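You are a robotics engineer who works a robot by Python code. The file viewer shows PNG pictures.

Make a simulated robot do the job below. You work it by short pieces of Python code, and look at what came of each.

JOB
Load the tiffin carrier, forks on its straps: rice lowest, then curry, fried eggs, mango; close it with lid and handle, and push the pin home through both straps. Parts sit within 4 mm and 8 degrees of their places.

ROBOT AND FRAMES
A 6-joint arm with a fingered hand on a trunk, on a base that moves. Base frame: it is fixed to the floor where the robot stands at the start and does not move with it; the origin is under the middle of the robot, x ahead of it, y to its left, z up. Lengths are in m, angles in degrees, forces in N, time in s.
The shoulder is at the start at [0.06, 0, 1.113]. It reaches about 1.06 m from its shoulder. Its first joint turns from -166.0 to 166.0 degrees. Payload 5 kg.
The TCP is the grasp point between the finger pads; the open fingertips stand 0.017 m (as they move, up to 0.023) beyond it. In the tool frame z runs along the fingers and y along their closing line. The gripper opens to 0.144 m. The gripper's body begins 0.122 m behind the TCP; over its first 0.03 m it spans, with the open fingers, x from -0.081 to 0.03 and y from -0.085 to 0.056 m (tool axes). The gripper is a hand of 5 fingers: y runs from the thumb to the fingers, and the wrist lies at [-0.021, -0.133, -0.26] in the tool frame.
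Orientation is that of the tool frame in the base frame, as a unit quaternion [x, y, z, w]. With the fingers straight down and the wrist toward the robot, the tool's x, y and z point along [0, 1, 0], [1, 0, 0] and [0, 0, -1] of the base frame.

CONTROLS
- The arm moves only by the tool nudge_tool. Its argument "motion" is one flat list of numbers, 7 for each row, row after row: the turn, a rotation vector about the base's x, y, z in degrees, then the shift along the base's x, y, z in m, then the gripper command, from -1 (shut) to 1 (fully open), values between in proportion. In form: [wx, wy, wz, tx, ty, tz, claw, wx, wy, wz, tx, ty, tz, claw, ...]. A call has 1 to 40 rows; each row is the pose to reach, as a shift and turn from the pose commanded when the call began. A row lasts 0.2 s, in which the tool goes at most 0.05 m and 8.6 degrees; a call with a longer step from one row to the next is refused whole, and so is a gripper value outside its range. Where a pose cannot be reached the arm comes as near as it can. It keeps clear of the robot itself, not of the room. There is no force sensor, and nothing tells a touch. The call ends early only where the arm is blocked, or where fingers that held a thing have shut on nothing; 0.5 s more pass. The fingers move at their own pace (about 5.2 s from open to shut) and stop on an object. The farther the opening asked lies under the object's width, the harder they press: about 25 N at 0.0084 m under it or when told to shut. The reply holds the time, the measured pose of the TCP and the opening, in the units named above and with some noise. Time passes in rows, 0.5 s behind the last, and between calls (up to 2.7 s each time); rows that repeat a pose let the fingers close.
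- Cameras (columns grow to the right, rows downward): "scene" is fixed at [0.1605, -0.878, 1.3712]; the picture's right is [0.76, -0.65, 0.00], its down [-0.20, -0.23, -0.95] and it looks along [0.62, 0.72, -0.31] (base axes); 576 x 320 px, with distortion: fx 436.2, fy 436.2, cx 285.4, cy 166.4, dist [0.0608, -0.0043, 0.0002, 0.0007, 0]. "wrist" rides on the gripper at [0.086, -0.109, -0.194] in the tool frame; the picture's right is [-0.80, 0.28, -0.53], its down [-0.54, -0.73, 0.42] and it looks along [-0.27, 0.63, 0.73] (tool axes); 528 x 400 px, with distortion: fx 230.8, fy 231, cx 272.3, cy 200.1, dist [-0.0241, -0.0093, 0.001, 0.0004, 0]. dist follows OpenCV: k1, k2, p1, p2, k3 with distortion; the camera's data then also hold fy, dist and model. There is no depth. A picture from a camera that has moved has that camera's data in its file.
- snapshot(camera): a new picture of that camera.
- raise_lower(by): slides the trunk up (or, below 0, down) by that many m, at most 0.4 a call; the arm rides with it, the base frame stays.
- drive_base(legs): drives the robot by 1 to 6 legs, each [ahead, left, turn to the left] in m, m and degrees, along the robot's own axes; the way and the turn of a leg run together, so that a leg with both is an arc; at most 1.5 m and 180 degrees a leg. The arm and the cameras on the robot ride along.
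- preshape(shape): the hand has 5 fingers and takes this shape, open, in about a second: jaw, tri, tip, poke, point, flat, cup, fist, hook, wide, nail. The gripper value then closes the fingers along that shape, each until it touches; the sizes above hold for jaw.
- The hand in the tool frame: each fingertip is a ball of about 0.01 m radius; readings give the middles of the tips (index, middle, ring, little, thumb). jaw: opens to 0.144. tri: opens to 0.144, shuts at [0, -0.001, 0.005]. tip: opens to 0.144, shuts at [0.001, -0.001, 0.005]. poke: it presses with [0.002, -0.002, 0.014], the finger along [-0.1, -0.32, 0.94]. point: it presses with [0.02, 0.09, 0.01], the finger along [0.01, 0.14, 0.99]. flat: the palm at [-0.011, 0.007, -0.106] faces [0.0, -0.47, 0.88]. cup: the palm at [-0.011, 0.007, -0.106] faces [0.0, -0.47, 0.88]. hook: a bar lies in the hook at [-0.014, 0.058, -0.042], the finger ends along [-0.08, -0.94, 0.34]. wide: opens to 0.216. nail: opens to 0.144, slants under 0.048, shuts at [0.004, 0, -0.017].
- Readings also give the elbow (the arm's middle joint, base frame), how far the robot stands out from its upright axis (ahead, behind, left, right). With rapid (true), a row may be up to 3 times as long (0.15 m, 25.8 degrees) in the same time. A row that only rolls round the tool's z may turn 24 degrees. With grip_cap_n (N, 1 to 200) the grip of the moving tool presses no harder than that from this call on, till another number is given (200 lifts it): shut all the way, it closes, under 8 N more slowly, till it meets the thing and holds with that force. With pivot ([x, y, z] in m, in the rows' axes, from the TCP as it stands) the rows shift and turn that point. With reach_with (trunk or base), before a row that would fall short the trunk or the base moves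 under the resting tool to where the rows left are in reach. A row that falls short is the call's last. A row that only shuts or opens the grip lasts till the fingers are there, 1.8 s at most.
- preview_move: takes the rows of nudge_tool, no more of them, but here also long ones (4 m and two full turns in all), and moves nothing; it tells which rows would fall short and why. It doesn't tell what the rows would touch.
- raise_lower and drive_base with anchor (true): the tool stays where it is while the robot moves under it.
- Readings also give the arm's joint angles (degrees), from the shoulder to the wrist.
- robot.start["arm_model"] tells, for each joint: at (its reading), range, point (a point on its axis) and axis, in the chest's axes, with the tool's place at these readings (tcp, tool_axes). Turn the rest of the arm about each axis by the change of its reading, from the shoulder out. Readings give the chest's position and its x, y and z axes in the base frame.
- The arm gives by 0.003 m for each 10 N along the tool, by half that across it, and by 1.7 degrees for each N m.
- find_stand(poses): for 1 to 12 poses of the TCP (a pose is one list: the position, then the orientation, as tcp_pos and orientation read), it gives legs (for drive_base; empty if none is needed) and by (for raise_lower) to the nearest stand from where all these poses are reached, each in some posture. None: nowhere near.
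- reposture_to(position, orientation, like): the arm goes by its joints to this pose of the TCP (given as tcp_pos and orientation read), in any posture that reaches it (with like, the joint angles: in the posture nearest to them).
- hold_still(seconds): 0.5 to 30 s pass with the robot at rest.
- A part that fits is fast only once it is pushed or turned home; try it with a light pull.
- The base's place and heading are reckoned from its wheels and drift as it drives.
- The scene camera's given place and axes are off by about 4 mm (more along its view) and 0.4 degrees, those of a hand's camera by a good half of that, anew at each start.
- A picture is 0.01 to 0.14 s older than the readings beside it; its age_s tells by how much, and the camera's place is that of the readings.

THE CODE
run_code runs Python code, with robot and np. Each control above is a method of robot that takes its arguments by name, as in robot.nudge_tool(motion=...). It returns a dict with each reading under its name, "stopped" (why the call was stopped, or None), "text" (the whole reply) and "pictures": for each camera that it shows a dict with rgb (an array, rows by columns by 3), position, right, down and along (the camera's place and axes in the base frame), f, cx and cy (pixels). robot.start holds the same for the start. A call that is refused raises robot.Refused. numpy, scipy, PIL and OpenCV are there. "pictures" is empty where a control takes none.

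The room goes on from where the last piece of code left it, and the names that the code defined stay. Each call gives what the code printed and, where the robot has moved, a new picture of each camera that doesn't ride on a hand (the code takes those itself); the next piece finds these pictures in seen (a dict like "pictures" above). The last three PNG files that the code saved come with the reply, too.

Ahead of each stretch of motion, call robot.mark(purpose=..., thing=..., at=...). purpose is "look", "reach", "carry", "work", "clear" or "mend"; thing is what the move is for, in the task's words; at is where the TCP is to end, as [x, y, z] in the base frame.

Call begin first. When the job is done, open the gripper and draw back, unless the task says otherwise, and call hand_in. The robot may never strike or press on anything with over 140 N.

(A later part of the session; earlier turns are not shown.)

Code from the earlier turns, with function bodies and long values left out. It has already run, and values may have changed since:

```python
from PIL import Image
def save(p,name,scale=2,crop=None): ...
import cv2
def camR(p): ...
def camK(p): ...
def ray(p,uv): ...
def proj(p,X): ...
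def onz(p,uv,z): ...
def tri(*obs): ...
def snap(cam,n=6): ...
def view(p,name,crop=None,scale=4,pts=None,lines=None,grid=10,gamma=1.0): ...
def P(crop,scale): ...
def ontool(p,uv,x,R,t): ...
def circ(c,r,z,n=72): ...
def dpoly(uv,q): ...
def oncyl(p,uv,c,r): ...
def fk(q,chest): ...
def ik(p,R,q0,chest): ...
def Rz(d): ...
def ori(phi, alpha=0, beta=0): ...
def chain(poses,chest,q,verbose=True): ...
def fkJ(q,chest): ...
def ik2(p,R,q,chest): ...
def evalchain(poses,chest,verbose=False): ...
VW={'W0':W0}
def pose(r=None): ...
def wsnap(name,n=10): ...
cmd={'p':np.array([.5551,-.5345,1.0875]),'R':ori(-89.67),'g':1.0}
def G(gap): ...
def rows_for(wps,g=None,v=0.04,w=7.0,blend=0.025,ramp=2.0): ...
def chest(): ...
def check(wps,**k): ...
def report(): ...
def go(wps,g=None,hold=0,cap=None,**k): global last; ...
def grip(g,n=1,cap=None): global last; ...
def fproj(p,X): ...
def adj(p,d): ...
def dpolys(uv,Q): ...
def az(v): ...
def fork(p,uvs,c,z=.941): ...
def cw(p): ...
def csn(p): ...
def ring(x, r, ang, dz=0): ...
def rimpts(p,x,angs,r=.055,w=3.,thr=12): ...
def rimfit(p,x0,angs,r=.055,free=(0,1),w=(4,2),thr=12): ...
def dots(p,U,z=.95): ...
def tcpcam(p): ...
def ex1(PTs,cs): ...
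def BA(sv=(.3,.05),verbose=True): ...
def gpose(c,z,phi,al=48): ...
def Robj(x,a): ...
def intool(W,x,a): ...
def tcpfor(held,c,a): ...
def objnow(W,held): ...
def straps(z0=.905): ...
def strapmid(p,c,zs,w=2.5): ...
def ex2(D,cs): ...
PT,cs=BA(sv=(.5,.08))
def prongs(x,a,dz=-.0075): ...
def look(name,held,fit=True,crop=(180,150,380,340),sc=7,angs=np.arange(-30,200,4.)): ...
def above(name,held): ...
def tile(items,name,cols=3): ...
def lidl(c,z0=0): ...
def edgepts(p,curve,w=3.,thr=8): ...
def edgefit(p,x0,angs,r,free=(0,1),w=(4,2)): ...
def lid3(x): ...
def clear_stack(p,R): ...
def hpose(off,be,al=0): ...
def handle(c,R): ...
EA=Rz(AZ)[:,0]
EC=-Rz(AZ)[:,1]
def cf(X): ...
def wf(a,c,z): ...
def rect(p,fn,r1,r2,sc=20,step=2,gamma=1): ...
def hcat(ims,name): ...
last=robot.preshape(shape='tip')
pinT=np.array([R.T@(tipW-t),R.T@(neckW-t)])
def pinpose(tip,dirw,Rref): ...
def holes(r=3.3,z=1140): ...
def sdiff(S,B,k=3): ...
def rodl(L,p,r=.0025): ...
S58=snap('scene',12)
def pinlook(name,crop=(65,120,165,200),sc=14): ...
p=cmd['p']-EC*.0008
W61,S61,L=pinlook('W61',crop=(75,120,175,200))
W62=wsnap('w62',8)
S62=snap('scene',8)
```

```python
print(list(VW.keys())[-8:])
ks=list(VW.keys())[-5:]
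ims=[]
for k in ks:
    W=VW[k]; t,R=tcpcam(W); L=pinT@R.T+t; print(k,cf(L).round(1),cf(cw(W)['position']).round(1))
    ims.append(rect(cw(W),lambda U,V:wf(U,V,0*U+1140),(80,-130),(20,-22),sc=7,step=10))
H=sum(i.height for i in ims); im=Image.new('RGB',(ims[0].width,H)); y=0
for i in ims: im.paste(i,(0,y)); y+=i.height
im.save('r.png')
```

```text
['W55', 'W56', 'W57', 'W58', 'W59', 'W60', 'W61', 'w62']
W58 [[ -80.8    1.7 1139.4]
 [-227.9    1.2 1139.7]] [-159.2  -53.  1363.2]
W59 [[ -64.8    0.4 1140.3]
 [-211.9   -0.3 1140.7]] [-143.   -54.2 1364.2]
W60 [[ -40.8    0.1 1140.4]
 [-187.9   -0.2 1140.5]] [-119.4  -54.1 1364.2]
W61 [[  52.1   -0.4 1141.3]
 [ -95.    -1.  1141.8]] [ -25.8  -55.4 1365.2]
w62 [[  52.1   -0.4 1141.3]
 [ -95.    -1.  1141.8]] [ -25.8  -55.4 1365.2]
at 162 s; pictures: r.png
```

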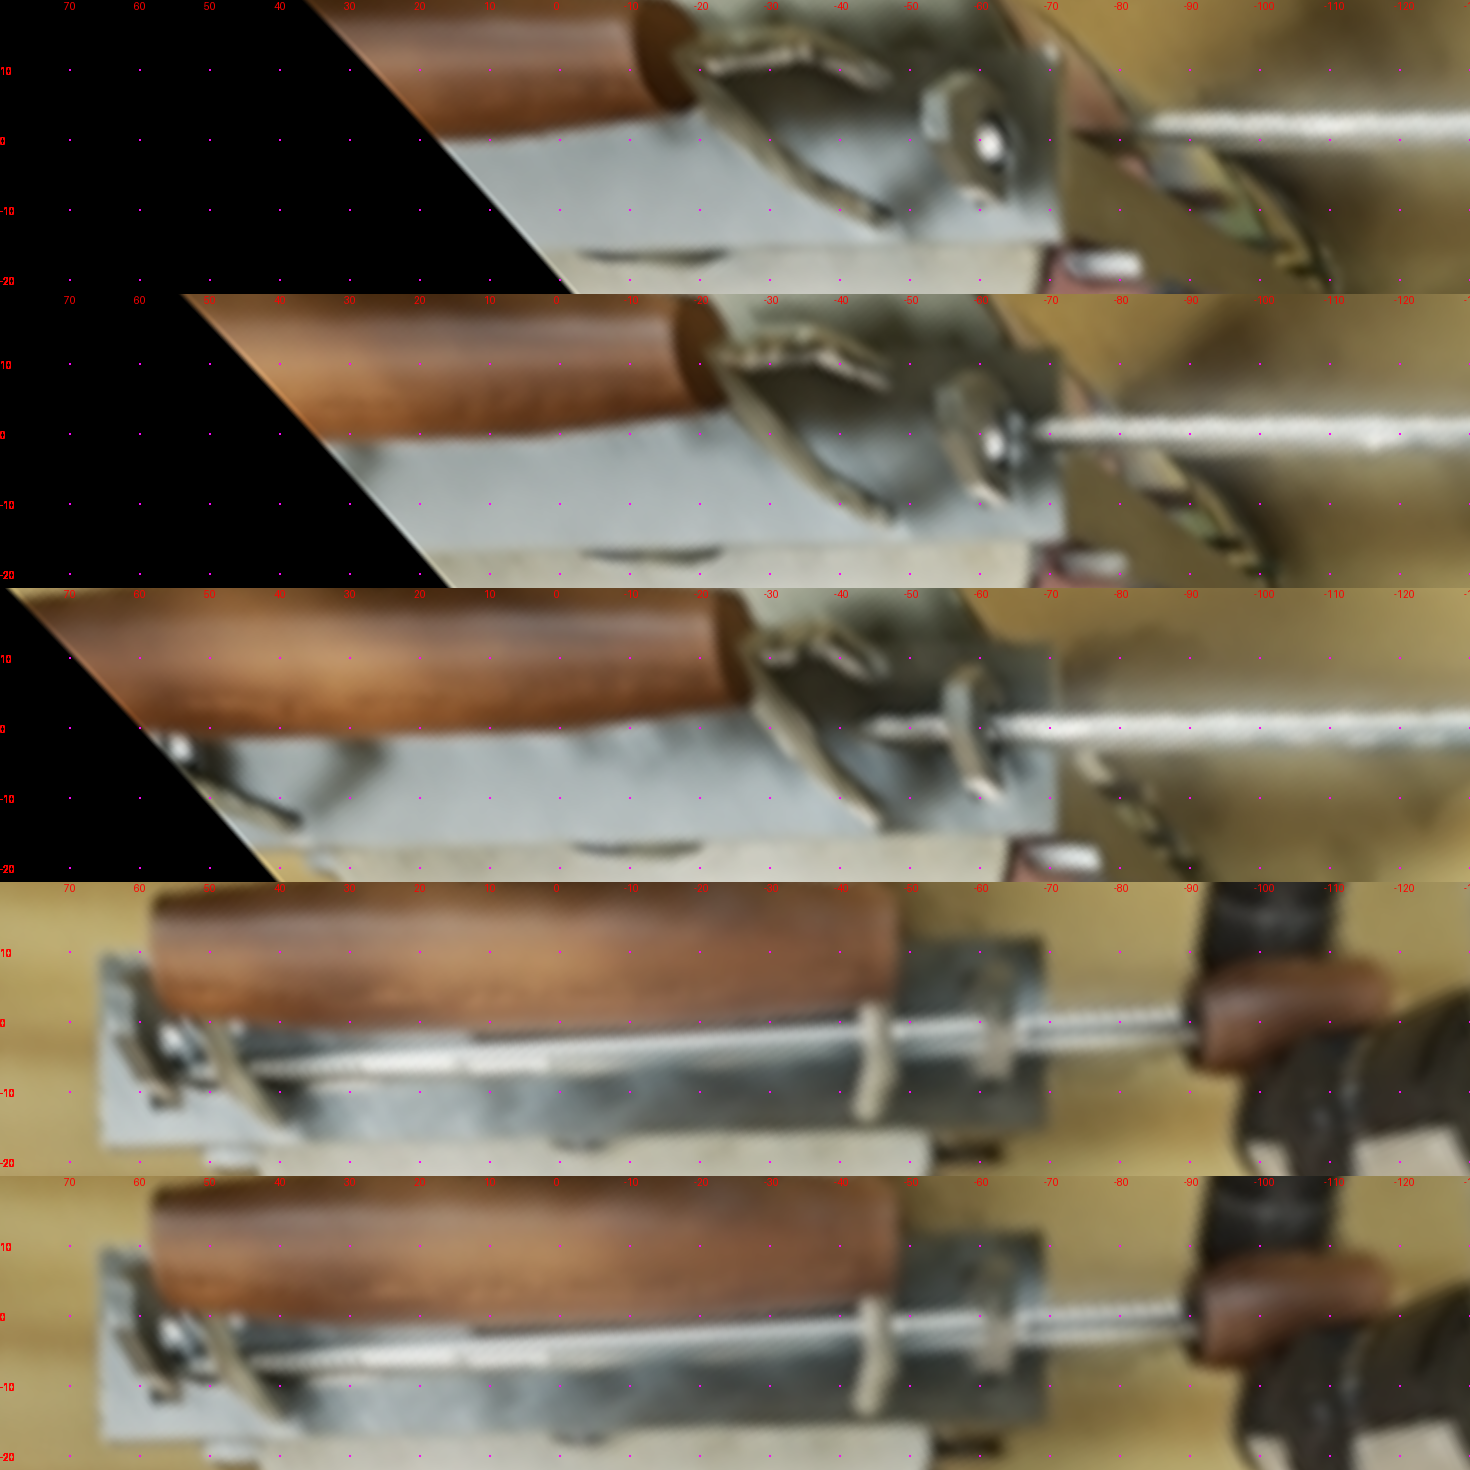

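```python
ims=[]
for k in ('W57','W59','W60','W61'):
    view(cw(VW[k]),'t.png',(215,195,305,285),8,gamma=.7); ims.append(Image.open('t.png').copy())
im=Image.new('RGB',(1440,1440))
for i,x in enumerate(ims): im.paste(x,((i%2)*720,(i//2)*720))
im.save('r.png')
print(last['text'])
view(csn(S62),'s.png',(270,80,430,200),8)
import os; os.remove('t.png')
```

```text
t: 161.5
tcp_pos: [0.8074, -0.2638, 1.1451]
orientation: [0.774, 0.62, -0.075, -0.108]
finger_gap: 0.0137
shape: tip
fingertips: [[0.0076, 0.0142, 0.0063], [-0.0122, -0.003, -0.0837], [-0.0361, -0.0059, -0.093], [-0.0528, -0.007, -0.0999], [0.0028, -0.0149, 0.0025]]
joint angles: [16.8, 2.1, 0.0, 78.4, -25.3, 92.6, -31.2]
elbow: [0.3594, -0.1636, 1.328]
joints allow a turn about the tool's z of: [80.0, -80.0]
trunk travel left (down, up): [-0.382, 0.208]
robot x, y, heading: [0.2498, -0.1492, 0.3]
stands out: [0.646, 0.319, 0.319, 0.319]
chest position: [0.2494, -0.1493, 0.9733]
chest axes: [[1.0, 0.0076, -0.0009], [-0.0076, 1.0, 0.0], [0.0009, 0.0, 1.0]]
at 162 s; pictures: r.png, s.png
```

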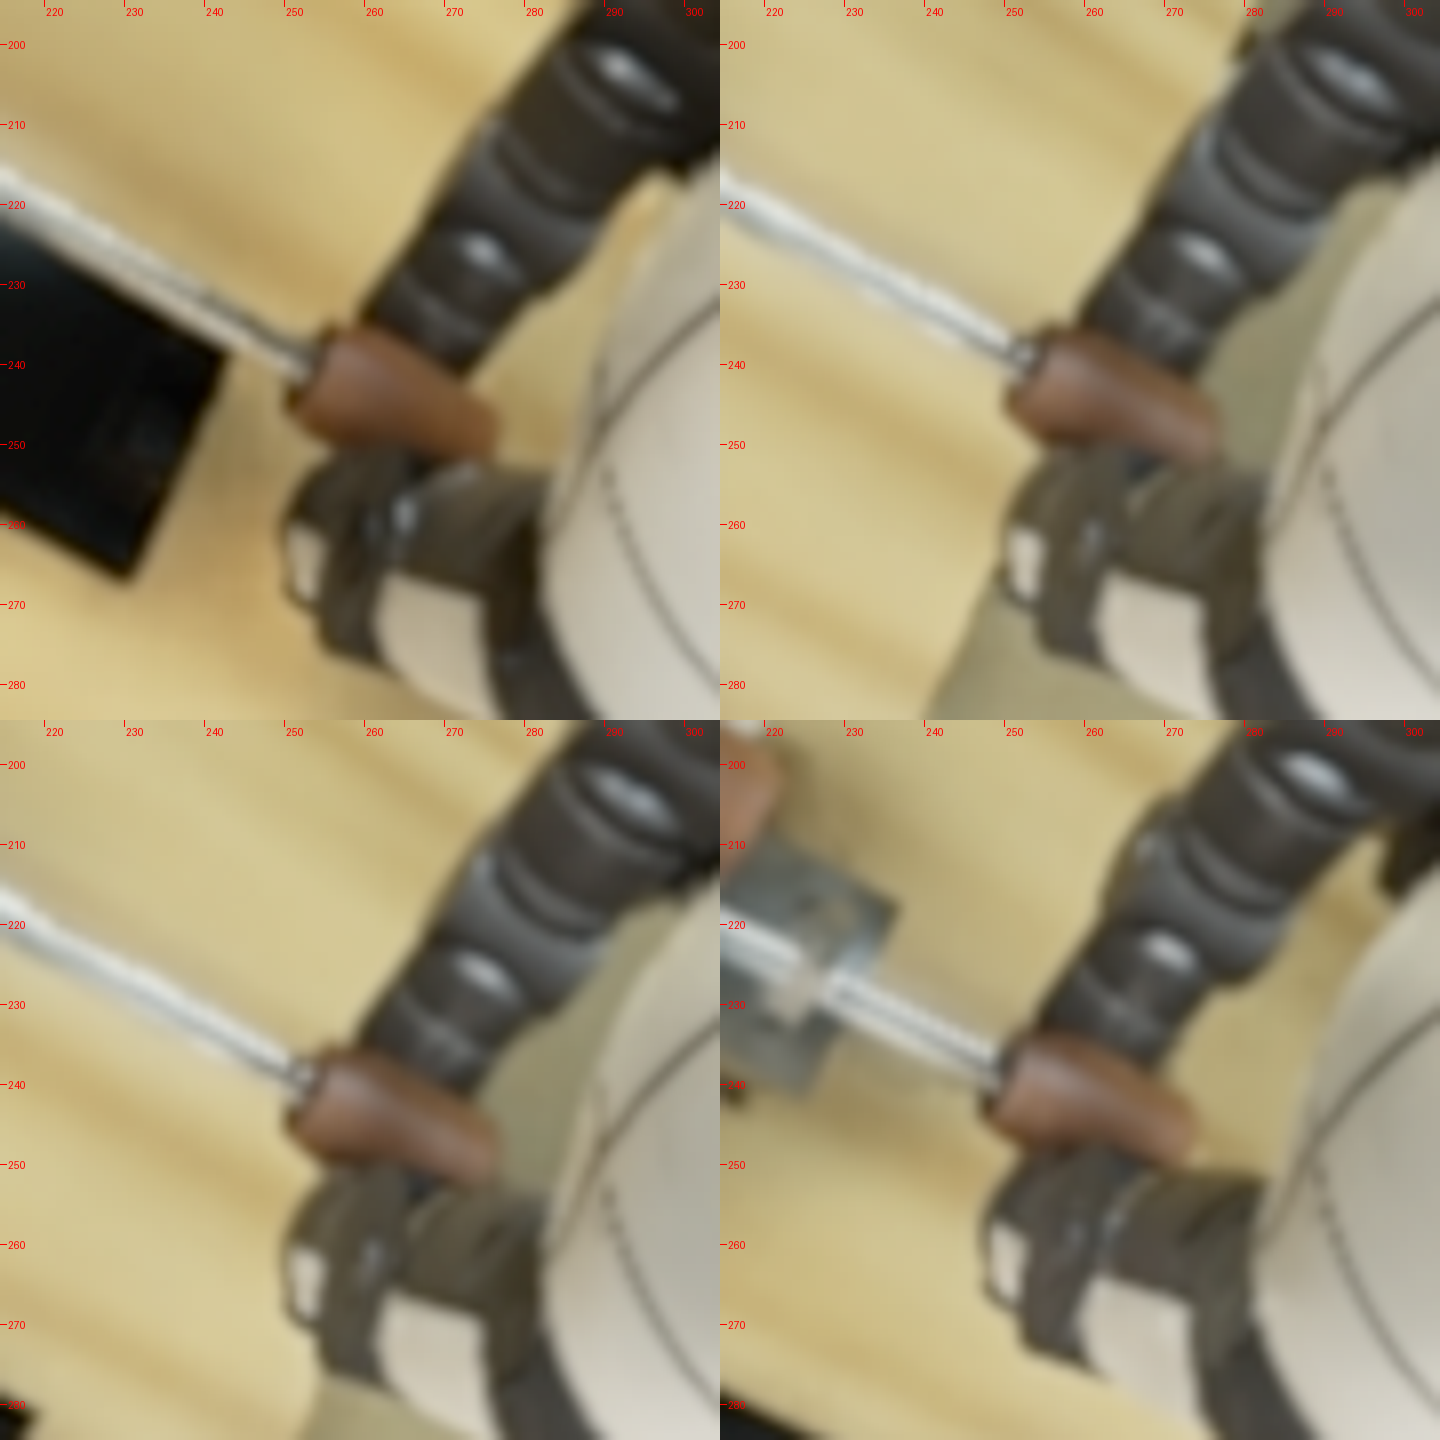

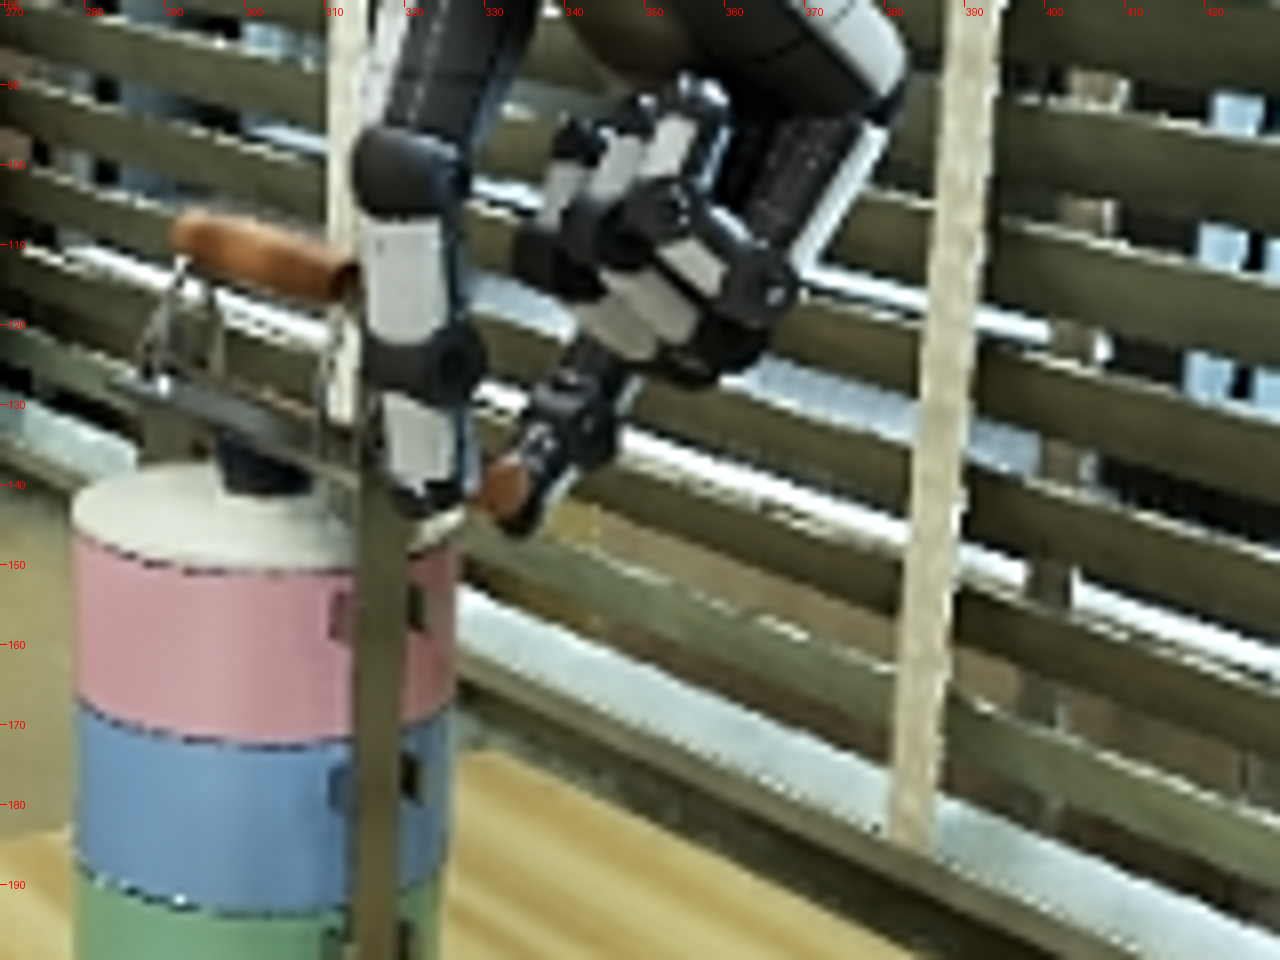

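```python
piv=wf(-59,0,1140)
Rr=Rz(-2.4)
p1=piv+Rr@(cmd['p']-piv)-EA*0.004; R1=Rr@cmd['R']
print(cf(cmd['p']),cf(p1))
robot.mark(purpose='mend',thing='pin',at=[float(x) for x in p1])
go([(cmd['p']-EA*0.003,None),(p1,R1)],v=0.002,w=0.8)
def look2(name):
    W=wsnap(name,12); S=snap('scene',10); t,R=tcpcam(W); print('tcp',cf(t).round(1),'nominal',cf(pinT@R.T+t).round(1)); print(last['fingertips'][0],last['fingertips'][4],last['finger_gap'])
    a=rect(cw(W),lambda U,V:wf(U,V,0*U+1140),(95,-125),(20,-22),sc=7,step=10)
    b=rect(cw(W),lambda U,V:wf(U,V,0*U+1140),(90,13),(12,-20),sc=20,step=2)
    im=Image.new('RGB',(a.width,a.height+b.height)); im.paste(a,(0,0)); im.paste(b,(0,a.height)); im.save('r.png')
    return W,S
W63,S63=look2('W63')
```

```text
[-108.526    -0.2367 1146.1872] [-112.4726   -2.3104 1146.1872]
t 163.3 stop None tcp [ 0.8037 -0.2673  1.1478] err mm [0.4 0.3 1.6] rot [-0.04 -0.03  0.36] gap 0.0144 q [17.2, 1.5, 0.0, 79.1, -25.6, 92.5, -29.6] chest 0.9733
tcp [-111.5   -1.8 1146.8] nominal [[  49.     2.3 1142.6]
 [ -98.    -3.1 1142.7]]
[0.0076, 0.0142, 0.0063] [0.0041, -0.015, 0.0028] 0.0144
at 163 s; pictures: scene, r.png
```

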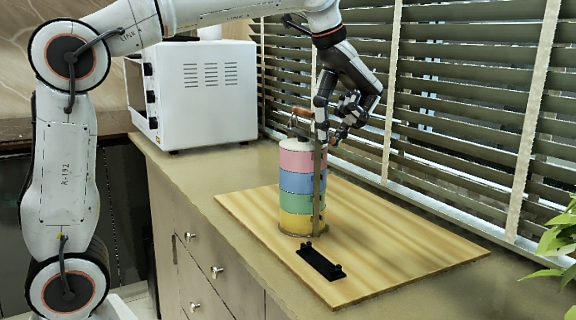

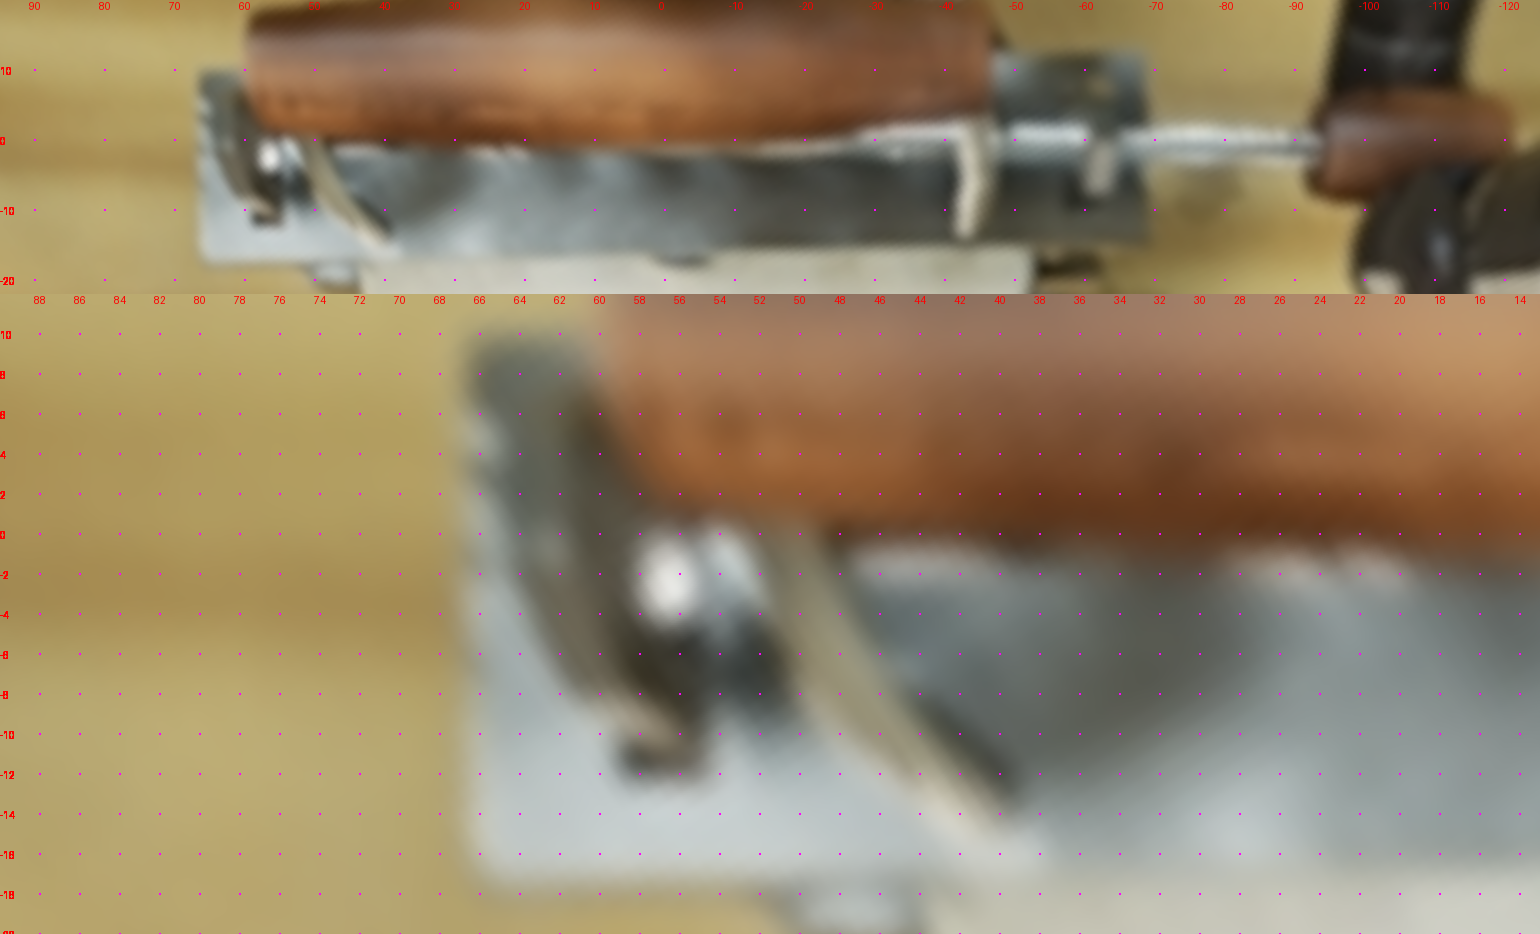

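```python
ims=[]
for W in (W62,W63):
    a=rect(cw(W),lambda U,V:wf(U*4,V,0*U+1140),(75/4,-110/4),(8,-14),sc=30,step=2,gamma=.8); ims.append(a)
im=Image.new('RGB',(ims[0].width,2*ims[0].height)); im.paste(ims[0],(0,0)); im.paste(ims[1],(0,ims[0].height)); im.save('r.png')
ims=[]
for S in (csn(S58),csn(S62),csn(S63),sdiff(S62,S58,2),sdiff(S63,S58,2)):
    ims.append(rect(S,lambda U,V:wf(U,0*U,V),(85,-85),(1158,1124),sc=8,step=10))
im=Image.new('RGB',(ims[0].width,len(ims)*ims[0].height))
for i,x in enumerate(ims): im.paste(x,(0,i*x.height))
im.save('s.png')
```

```text
at 163 s; pictures: r.png, s.png
```

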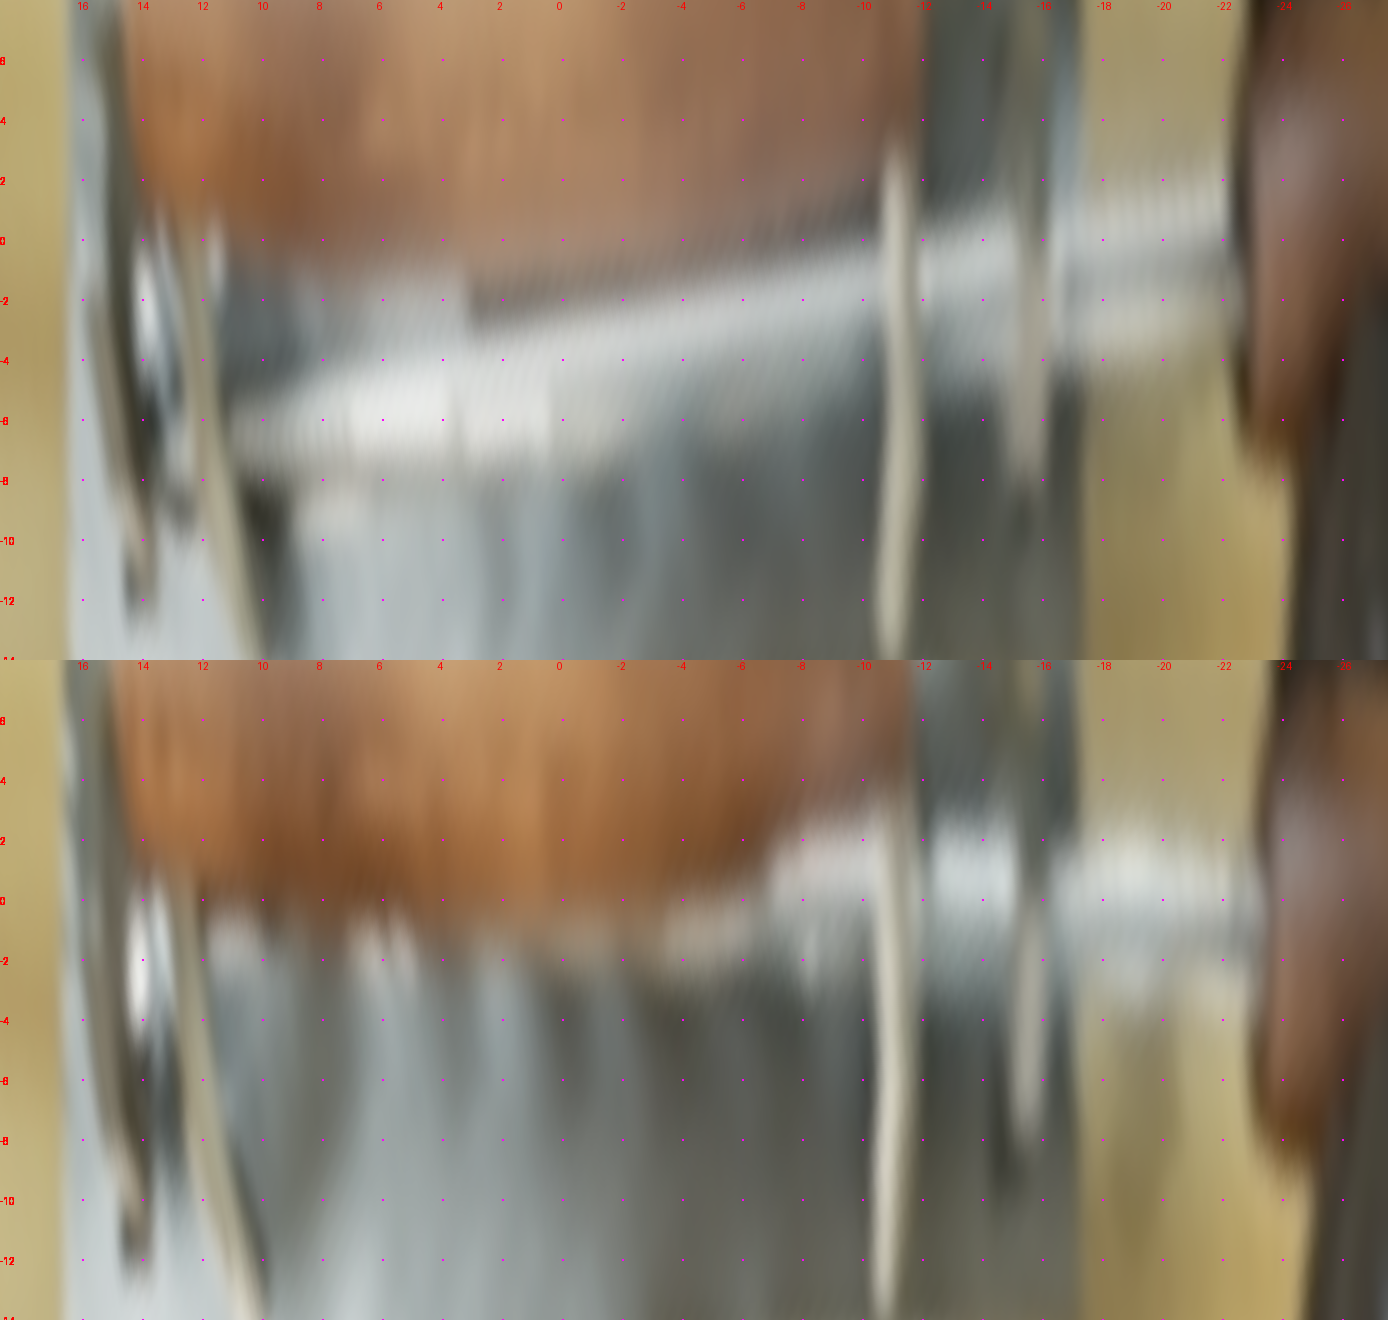

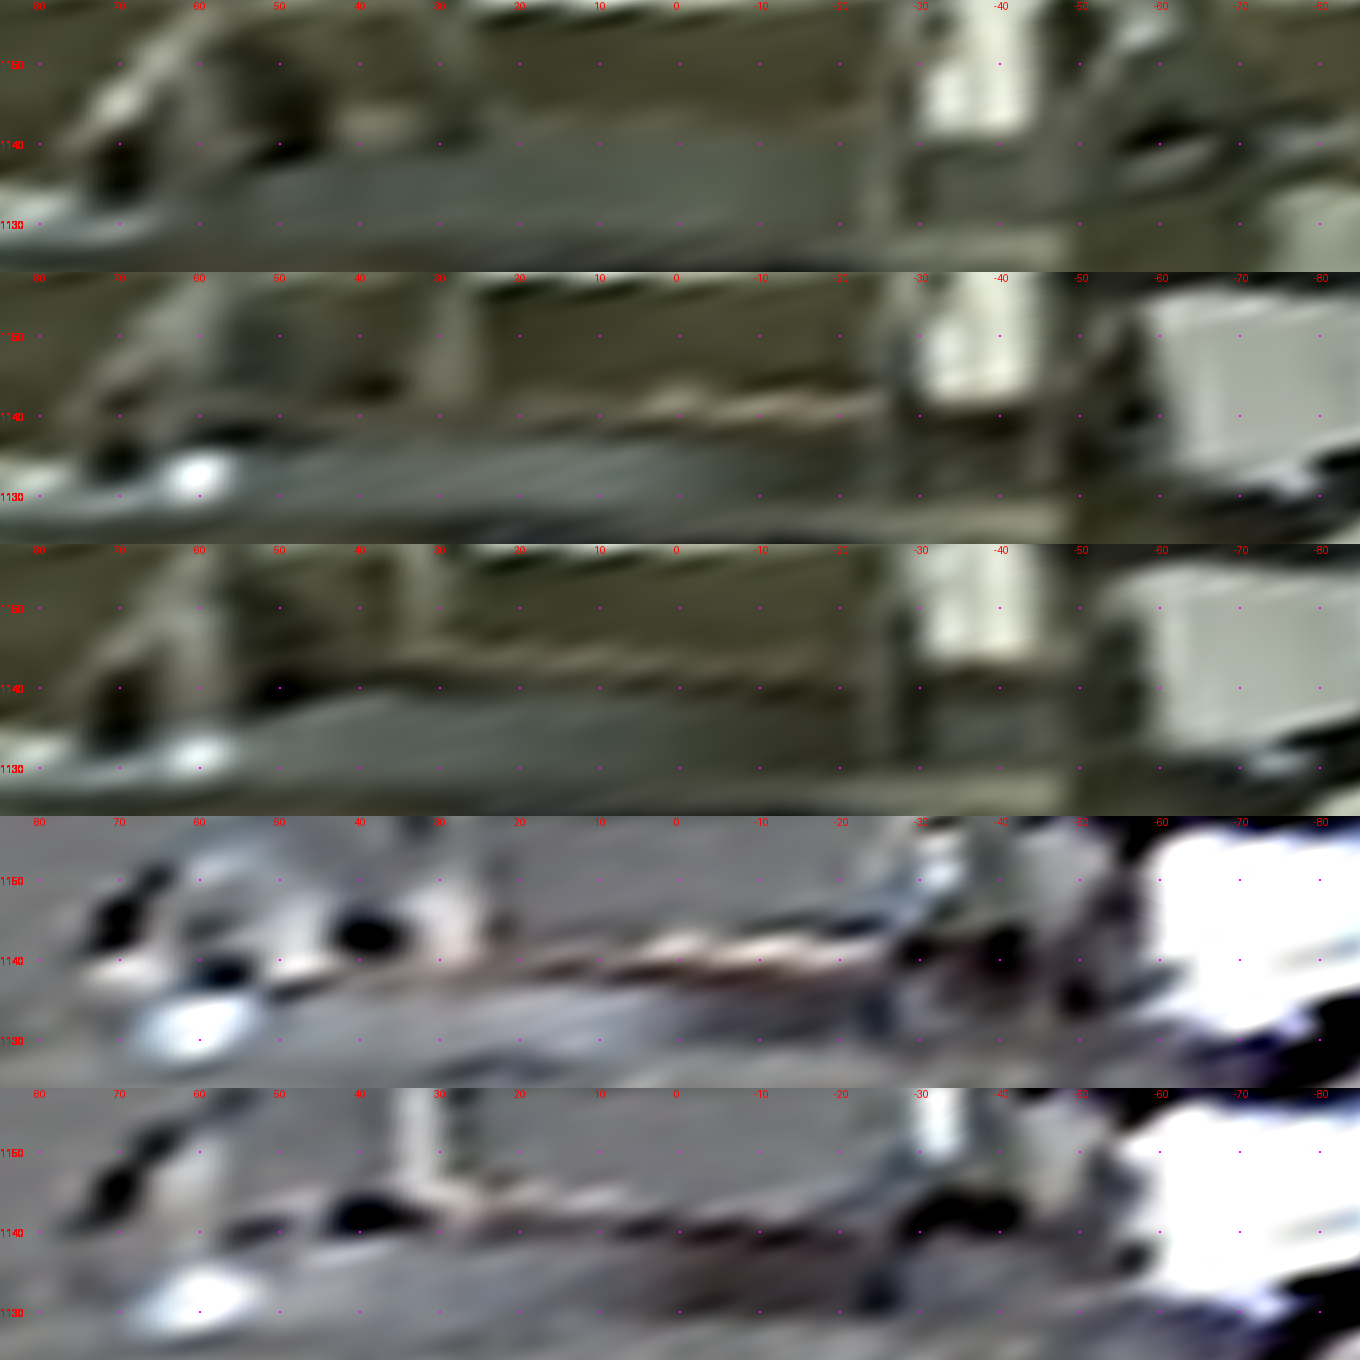

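```python
print({k:cf(v).round(1) for k,v in PT.items()})
Ss=[k for k,v in globals().items() if isinstance(v,dict) and 'rgb' in v and getattr(v['rgb'],'shape',(0,))[0]==320]
print(Ss); print(list(VW.keys()))
ims=[]
for S in (globals()[Ss[0]],S58,S62,S63):
    view(csn(S),'s.png',(280,112,345,150),11,gamma=.7,pts=[wf(57.5,0,1140),wf(-60.5,0,1140),PT['topL'],PT['topR']]); ims.append(Image.open('s.png').copy())
im=Image.new('RGB',(ims[0].width*2,2*ims[0].height))
for i,x in enumerate(ims): im.paste(x,((i%2)*x.width,(i//2)*x.height))
im.save('s.png')
```

```text
{'bFL': array([ 298.8, -118.7,  894.5]), 'bFR': array([-297.3, -117.9,  895.5]), 'bBR': array([-298.5,  298.6,  896.1]), 'st1': array([-104.5,  -79.8,  900.2]), 'st2': array([-234. ,  -79.8,  902.1]), 'st3': array([-105.1,  -40.1,  899.8]), 'h1': array([ 153.1, -113.7,  901.1]), 'h2': array([ 15.7, -94.7, 899.9]), 'h3': array([ 20.3, -66.4, 899.7]), 'h4': array([156.8, -85.8, 900.8]), 'slotL': array([144.9, -98.6, 901.3]), 'slotR': array([ 28.3, -81.8, 901.4]), 'holeL': array([  58.3,    0.3, 1140. ]), 'holeR': array([ -59. ,   -0.2, 1140.2]), 'topL': array([  59.,   -0., 1155.]), 'topR': array([ -59. ,    0. , 1154.7]), 'knob': array([-163.7,   43.7,  926.7]), 'pintip': array([-87. , -59.7, 918. ]), 'pinend': array([-256.8,  -60.4,  920.1]), 'pinneck': array([-232.3,  -61.3,  919.8]), 'gripL': array([127.3, -96.4, 949.6]), 'gripR': array([ 45. , -84.1, 948.3]), 'bBL': array([297.9, 299.1, 895.5]), 'rice': array([173.7,  18.3, 951.4]), 'mango': array([-33.5, 192.8, 951.5]), 'eggs': array([-218.2,  205.7,  951.3]), 'curry': array([219.7, 205.1, 951.5]), 'held': array([173.8,  26.3, 951.5]), 'rice2': array([230.8,  52.4, 950.7])}
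['ps', 'S0', 'S1', 'S2', 'S3', 'S4', 'S5', 'S7', 'S9', 'S11', 'S12', 'S13', 'S14', 'S16', 'S20', 'S21', 'S22', 'S23', 'S27', 'S28', 'S29', 'S34', 'S35', 'S37', 'S38', 'S40', 'S41', 'S42', 'S43', 'S44', 'S45', 'S46', 'S48', 'S49', 'S50', 'S51', 'S54', 'S56', 'S57', 'S58', 'S59', 'S60', 'S61', 'S62', 'S63', 'S']
['W0', 'W1', 'W2', 'W3', 'W4', 'S0', 'W5', 'W6', 'W7', 'W8', 'W9', 'W10', 'W11', 'W12', 'W13', 'W14', 'W15', 'W16', 'W17', 'W18', 'W19', 'W20', 'W21', 'W22', 'W23', 'W24', 'W25', 'W26', 'W27', 'W28', 'W29', 'W30', 'W31', 'W32', 'W33', 'W34', 'W35', 'W36', 'W37', 'W38', 'W39', 'W40', 'W41', 'W42', 'W43', 'W44', 'W45', 'W46', 'W47', 'W48', 'W49', 'W50', 'W51', 'W52', 'W53', 'W54', 'W55', 'W56', 'W57', 'W58', 'W59', 'W60', 'W61', 'w62', 'W63']
at 163 s; pictures: s.png
```

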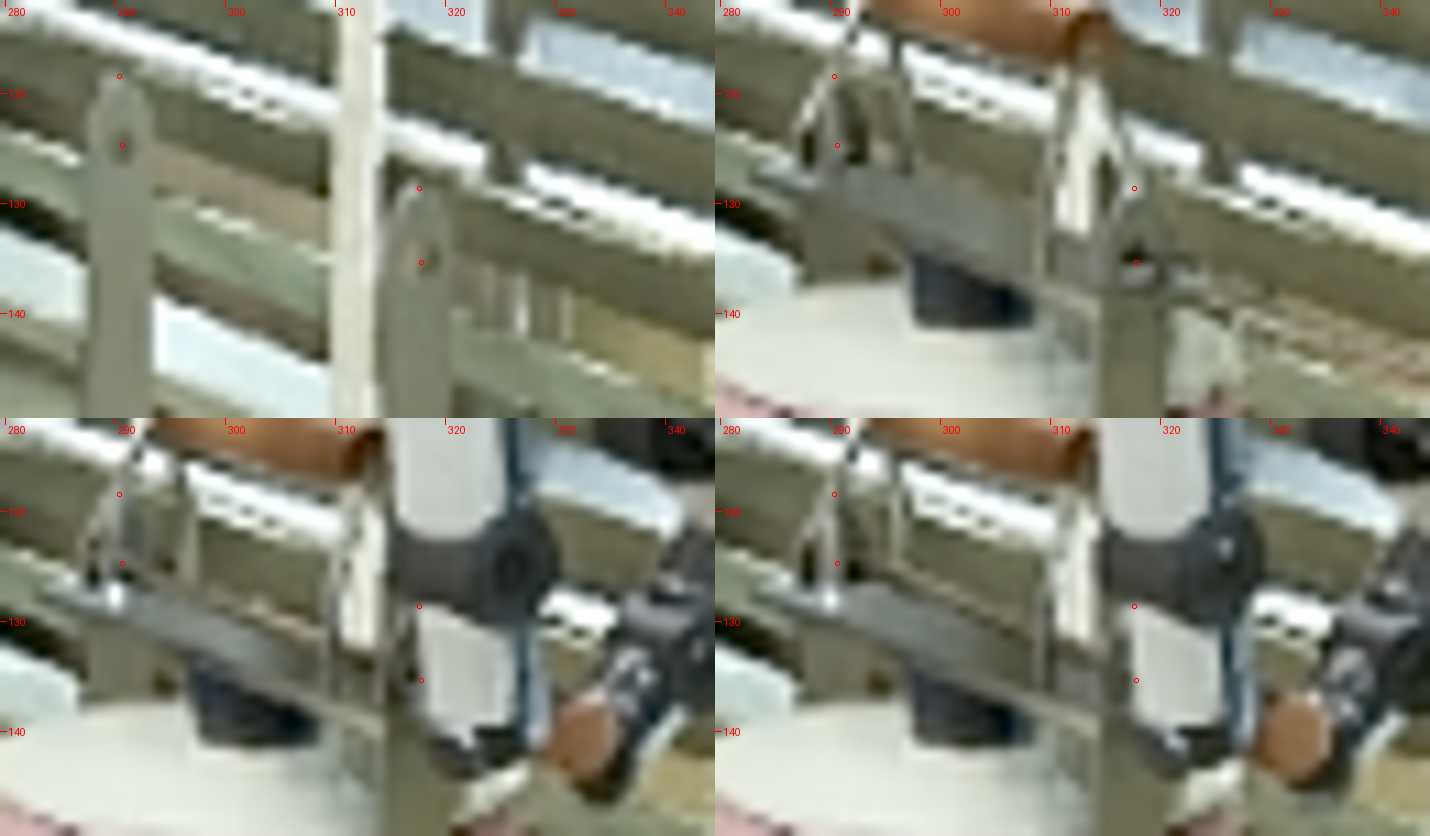

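```python
Rr=Rz(0.5)@cv2.Rodrigues(-EC*np.radians(1.7))[0]
p1=piv+Rr@(cmd['p']-piv); R1=Rr@cmd['R']
print(cf(cmd['p']),cf(p1))
robot.mark(purpose='work',thing='pin',at=[float(x) for x in p1])
go([(p1,R1)],v=0.002,w=0.7)
def look3(name):
    W=wsnap(name,12); S=snap('scene',12); t,R=tcpcam(W); print('tcp',cf(t).round(1),'nominal',cf(pinT@R.T+t).round(1)); print(last['fingertips'][0],last['fingertips'][4],last['finger_gap'])
    ims=[rect(cw(W),lambda U,V:wf(U,V,0*U+1140),(95,-125),(20,-22),sc=6.3,step=10),
         rect(cw(W),lambda U,V:wf(U*4,V,0*U+1140),(75/4,-110/4),(6,-12),sc=30,step=2,gamma=.8)]
    for Q in (csn(S),sdiff(S,S58,2)): ims.append(rect(Q,lambda U,V:wf(U,0*U,V),(85,-85),(1158,1124),sc=8,step=10))
    im=Image.new('RGB',(max(i.width for i in ims),sum(i.height for i in ims))); y=0
    for i in ims: im.paste(i,(0,y)); y+=i.height
    im.save('r.png')
    return W,S
W64,S64=look3('W64')
```

```text
[-112.4726   -2.3104 1146.1872] [-112.2837   -1.8455 1147.7708]
t 164.6 stop None tcp [ 0.8039 -0.267   1.1478] err mm [0.1 0.5 0. ] rot [ 0.42 -0.03  0.35] gap 0.0143 q [16.4, 1.6, 0.0, 78.6, -27.1, 92.8, -29.6] chest 0.9733
tcp [-111.7   -2.5 1147.5] nominal [[  48.6    0.5 1139.8]
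 [ -98.4   -3.9 1143.1]]
[0.0023, 0.0152, 0.0057] [0.0017, -0.0164, 0.0037] 0.0143
at 165 s; pictures: scene, r.png
```

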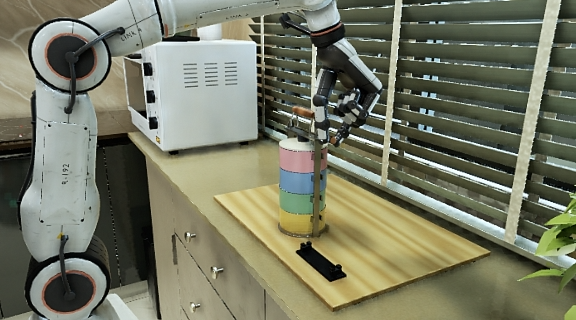

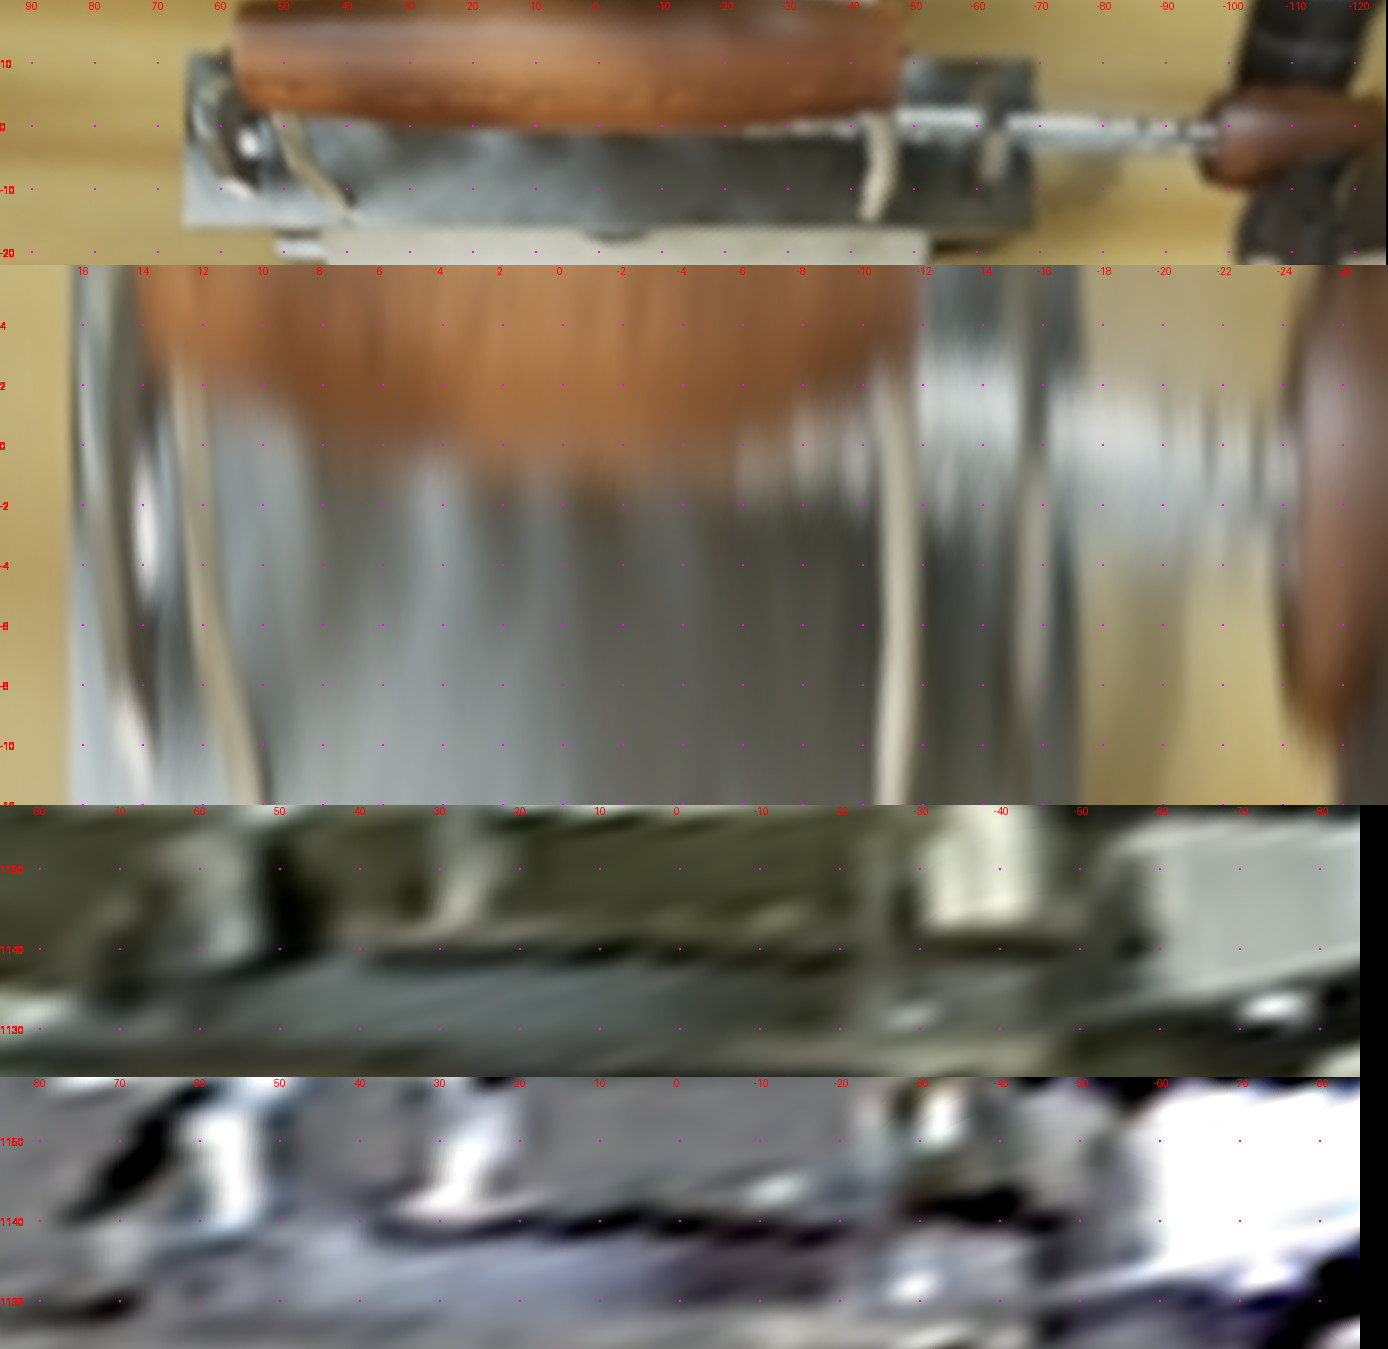

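```python
ims=[]
for k in ('W60','W61','W63','W64'):
    W=VW[k]; t,R=tcpcam(W); L=pinT@R.T+t
    view(cw(W),'r.png',(200,190,300,280),7,gamma=.7,pts=[L[1],L[1]+(L[0]-L[1])*.15,L[1]+(L[0]-L[1])*.33]); ims.append(Image.open('r.png').copy())
    print(k,cf(W['tcp'][0]).round(1),cf(t).round(1))
im=Image.new('RGB',(1400,1260))
for i,x in enumerate(ims): im.paste(x,((i%2)*700,(i//2)*630))
im.save('r.png')
ims=[]
for S in (S58,S62,S63,S64):
    view(csn(S),'s.png',(275,100,345,155),10,gamma=.7,pts=[wf(57.5,0,1140),wf(-60.5,0,1140),PT['topL'],PT['topR']]); ims.append(Image.open('s.png').copy())
im=Image.new('RGB',(ims[0].width*2,2*ims[0].height))
for i,x in enumerate(ims): im.paste(x,((i%2)*x.width,(i//2)*x.height))
im.save('s.png')
```

```text
W60 [-201.5    2.4 1146.3] [-201.3    1.6 1144.6]
W61 [-108.     1.  1145.1] [-108.4    0.7 1146. ]
W63 [-112.1   -2.  1147.8] [-111.5   -1.8 1146.8]
W64 [-111.8   -1.9 1147.8] [-111.7   -2.5 1147.5]
at 165 s; pictures: r.png, s.png
```

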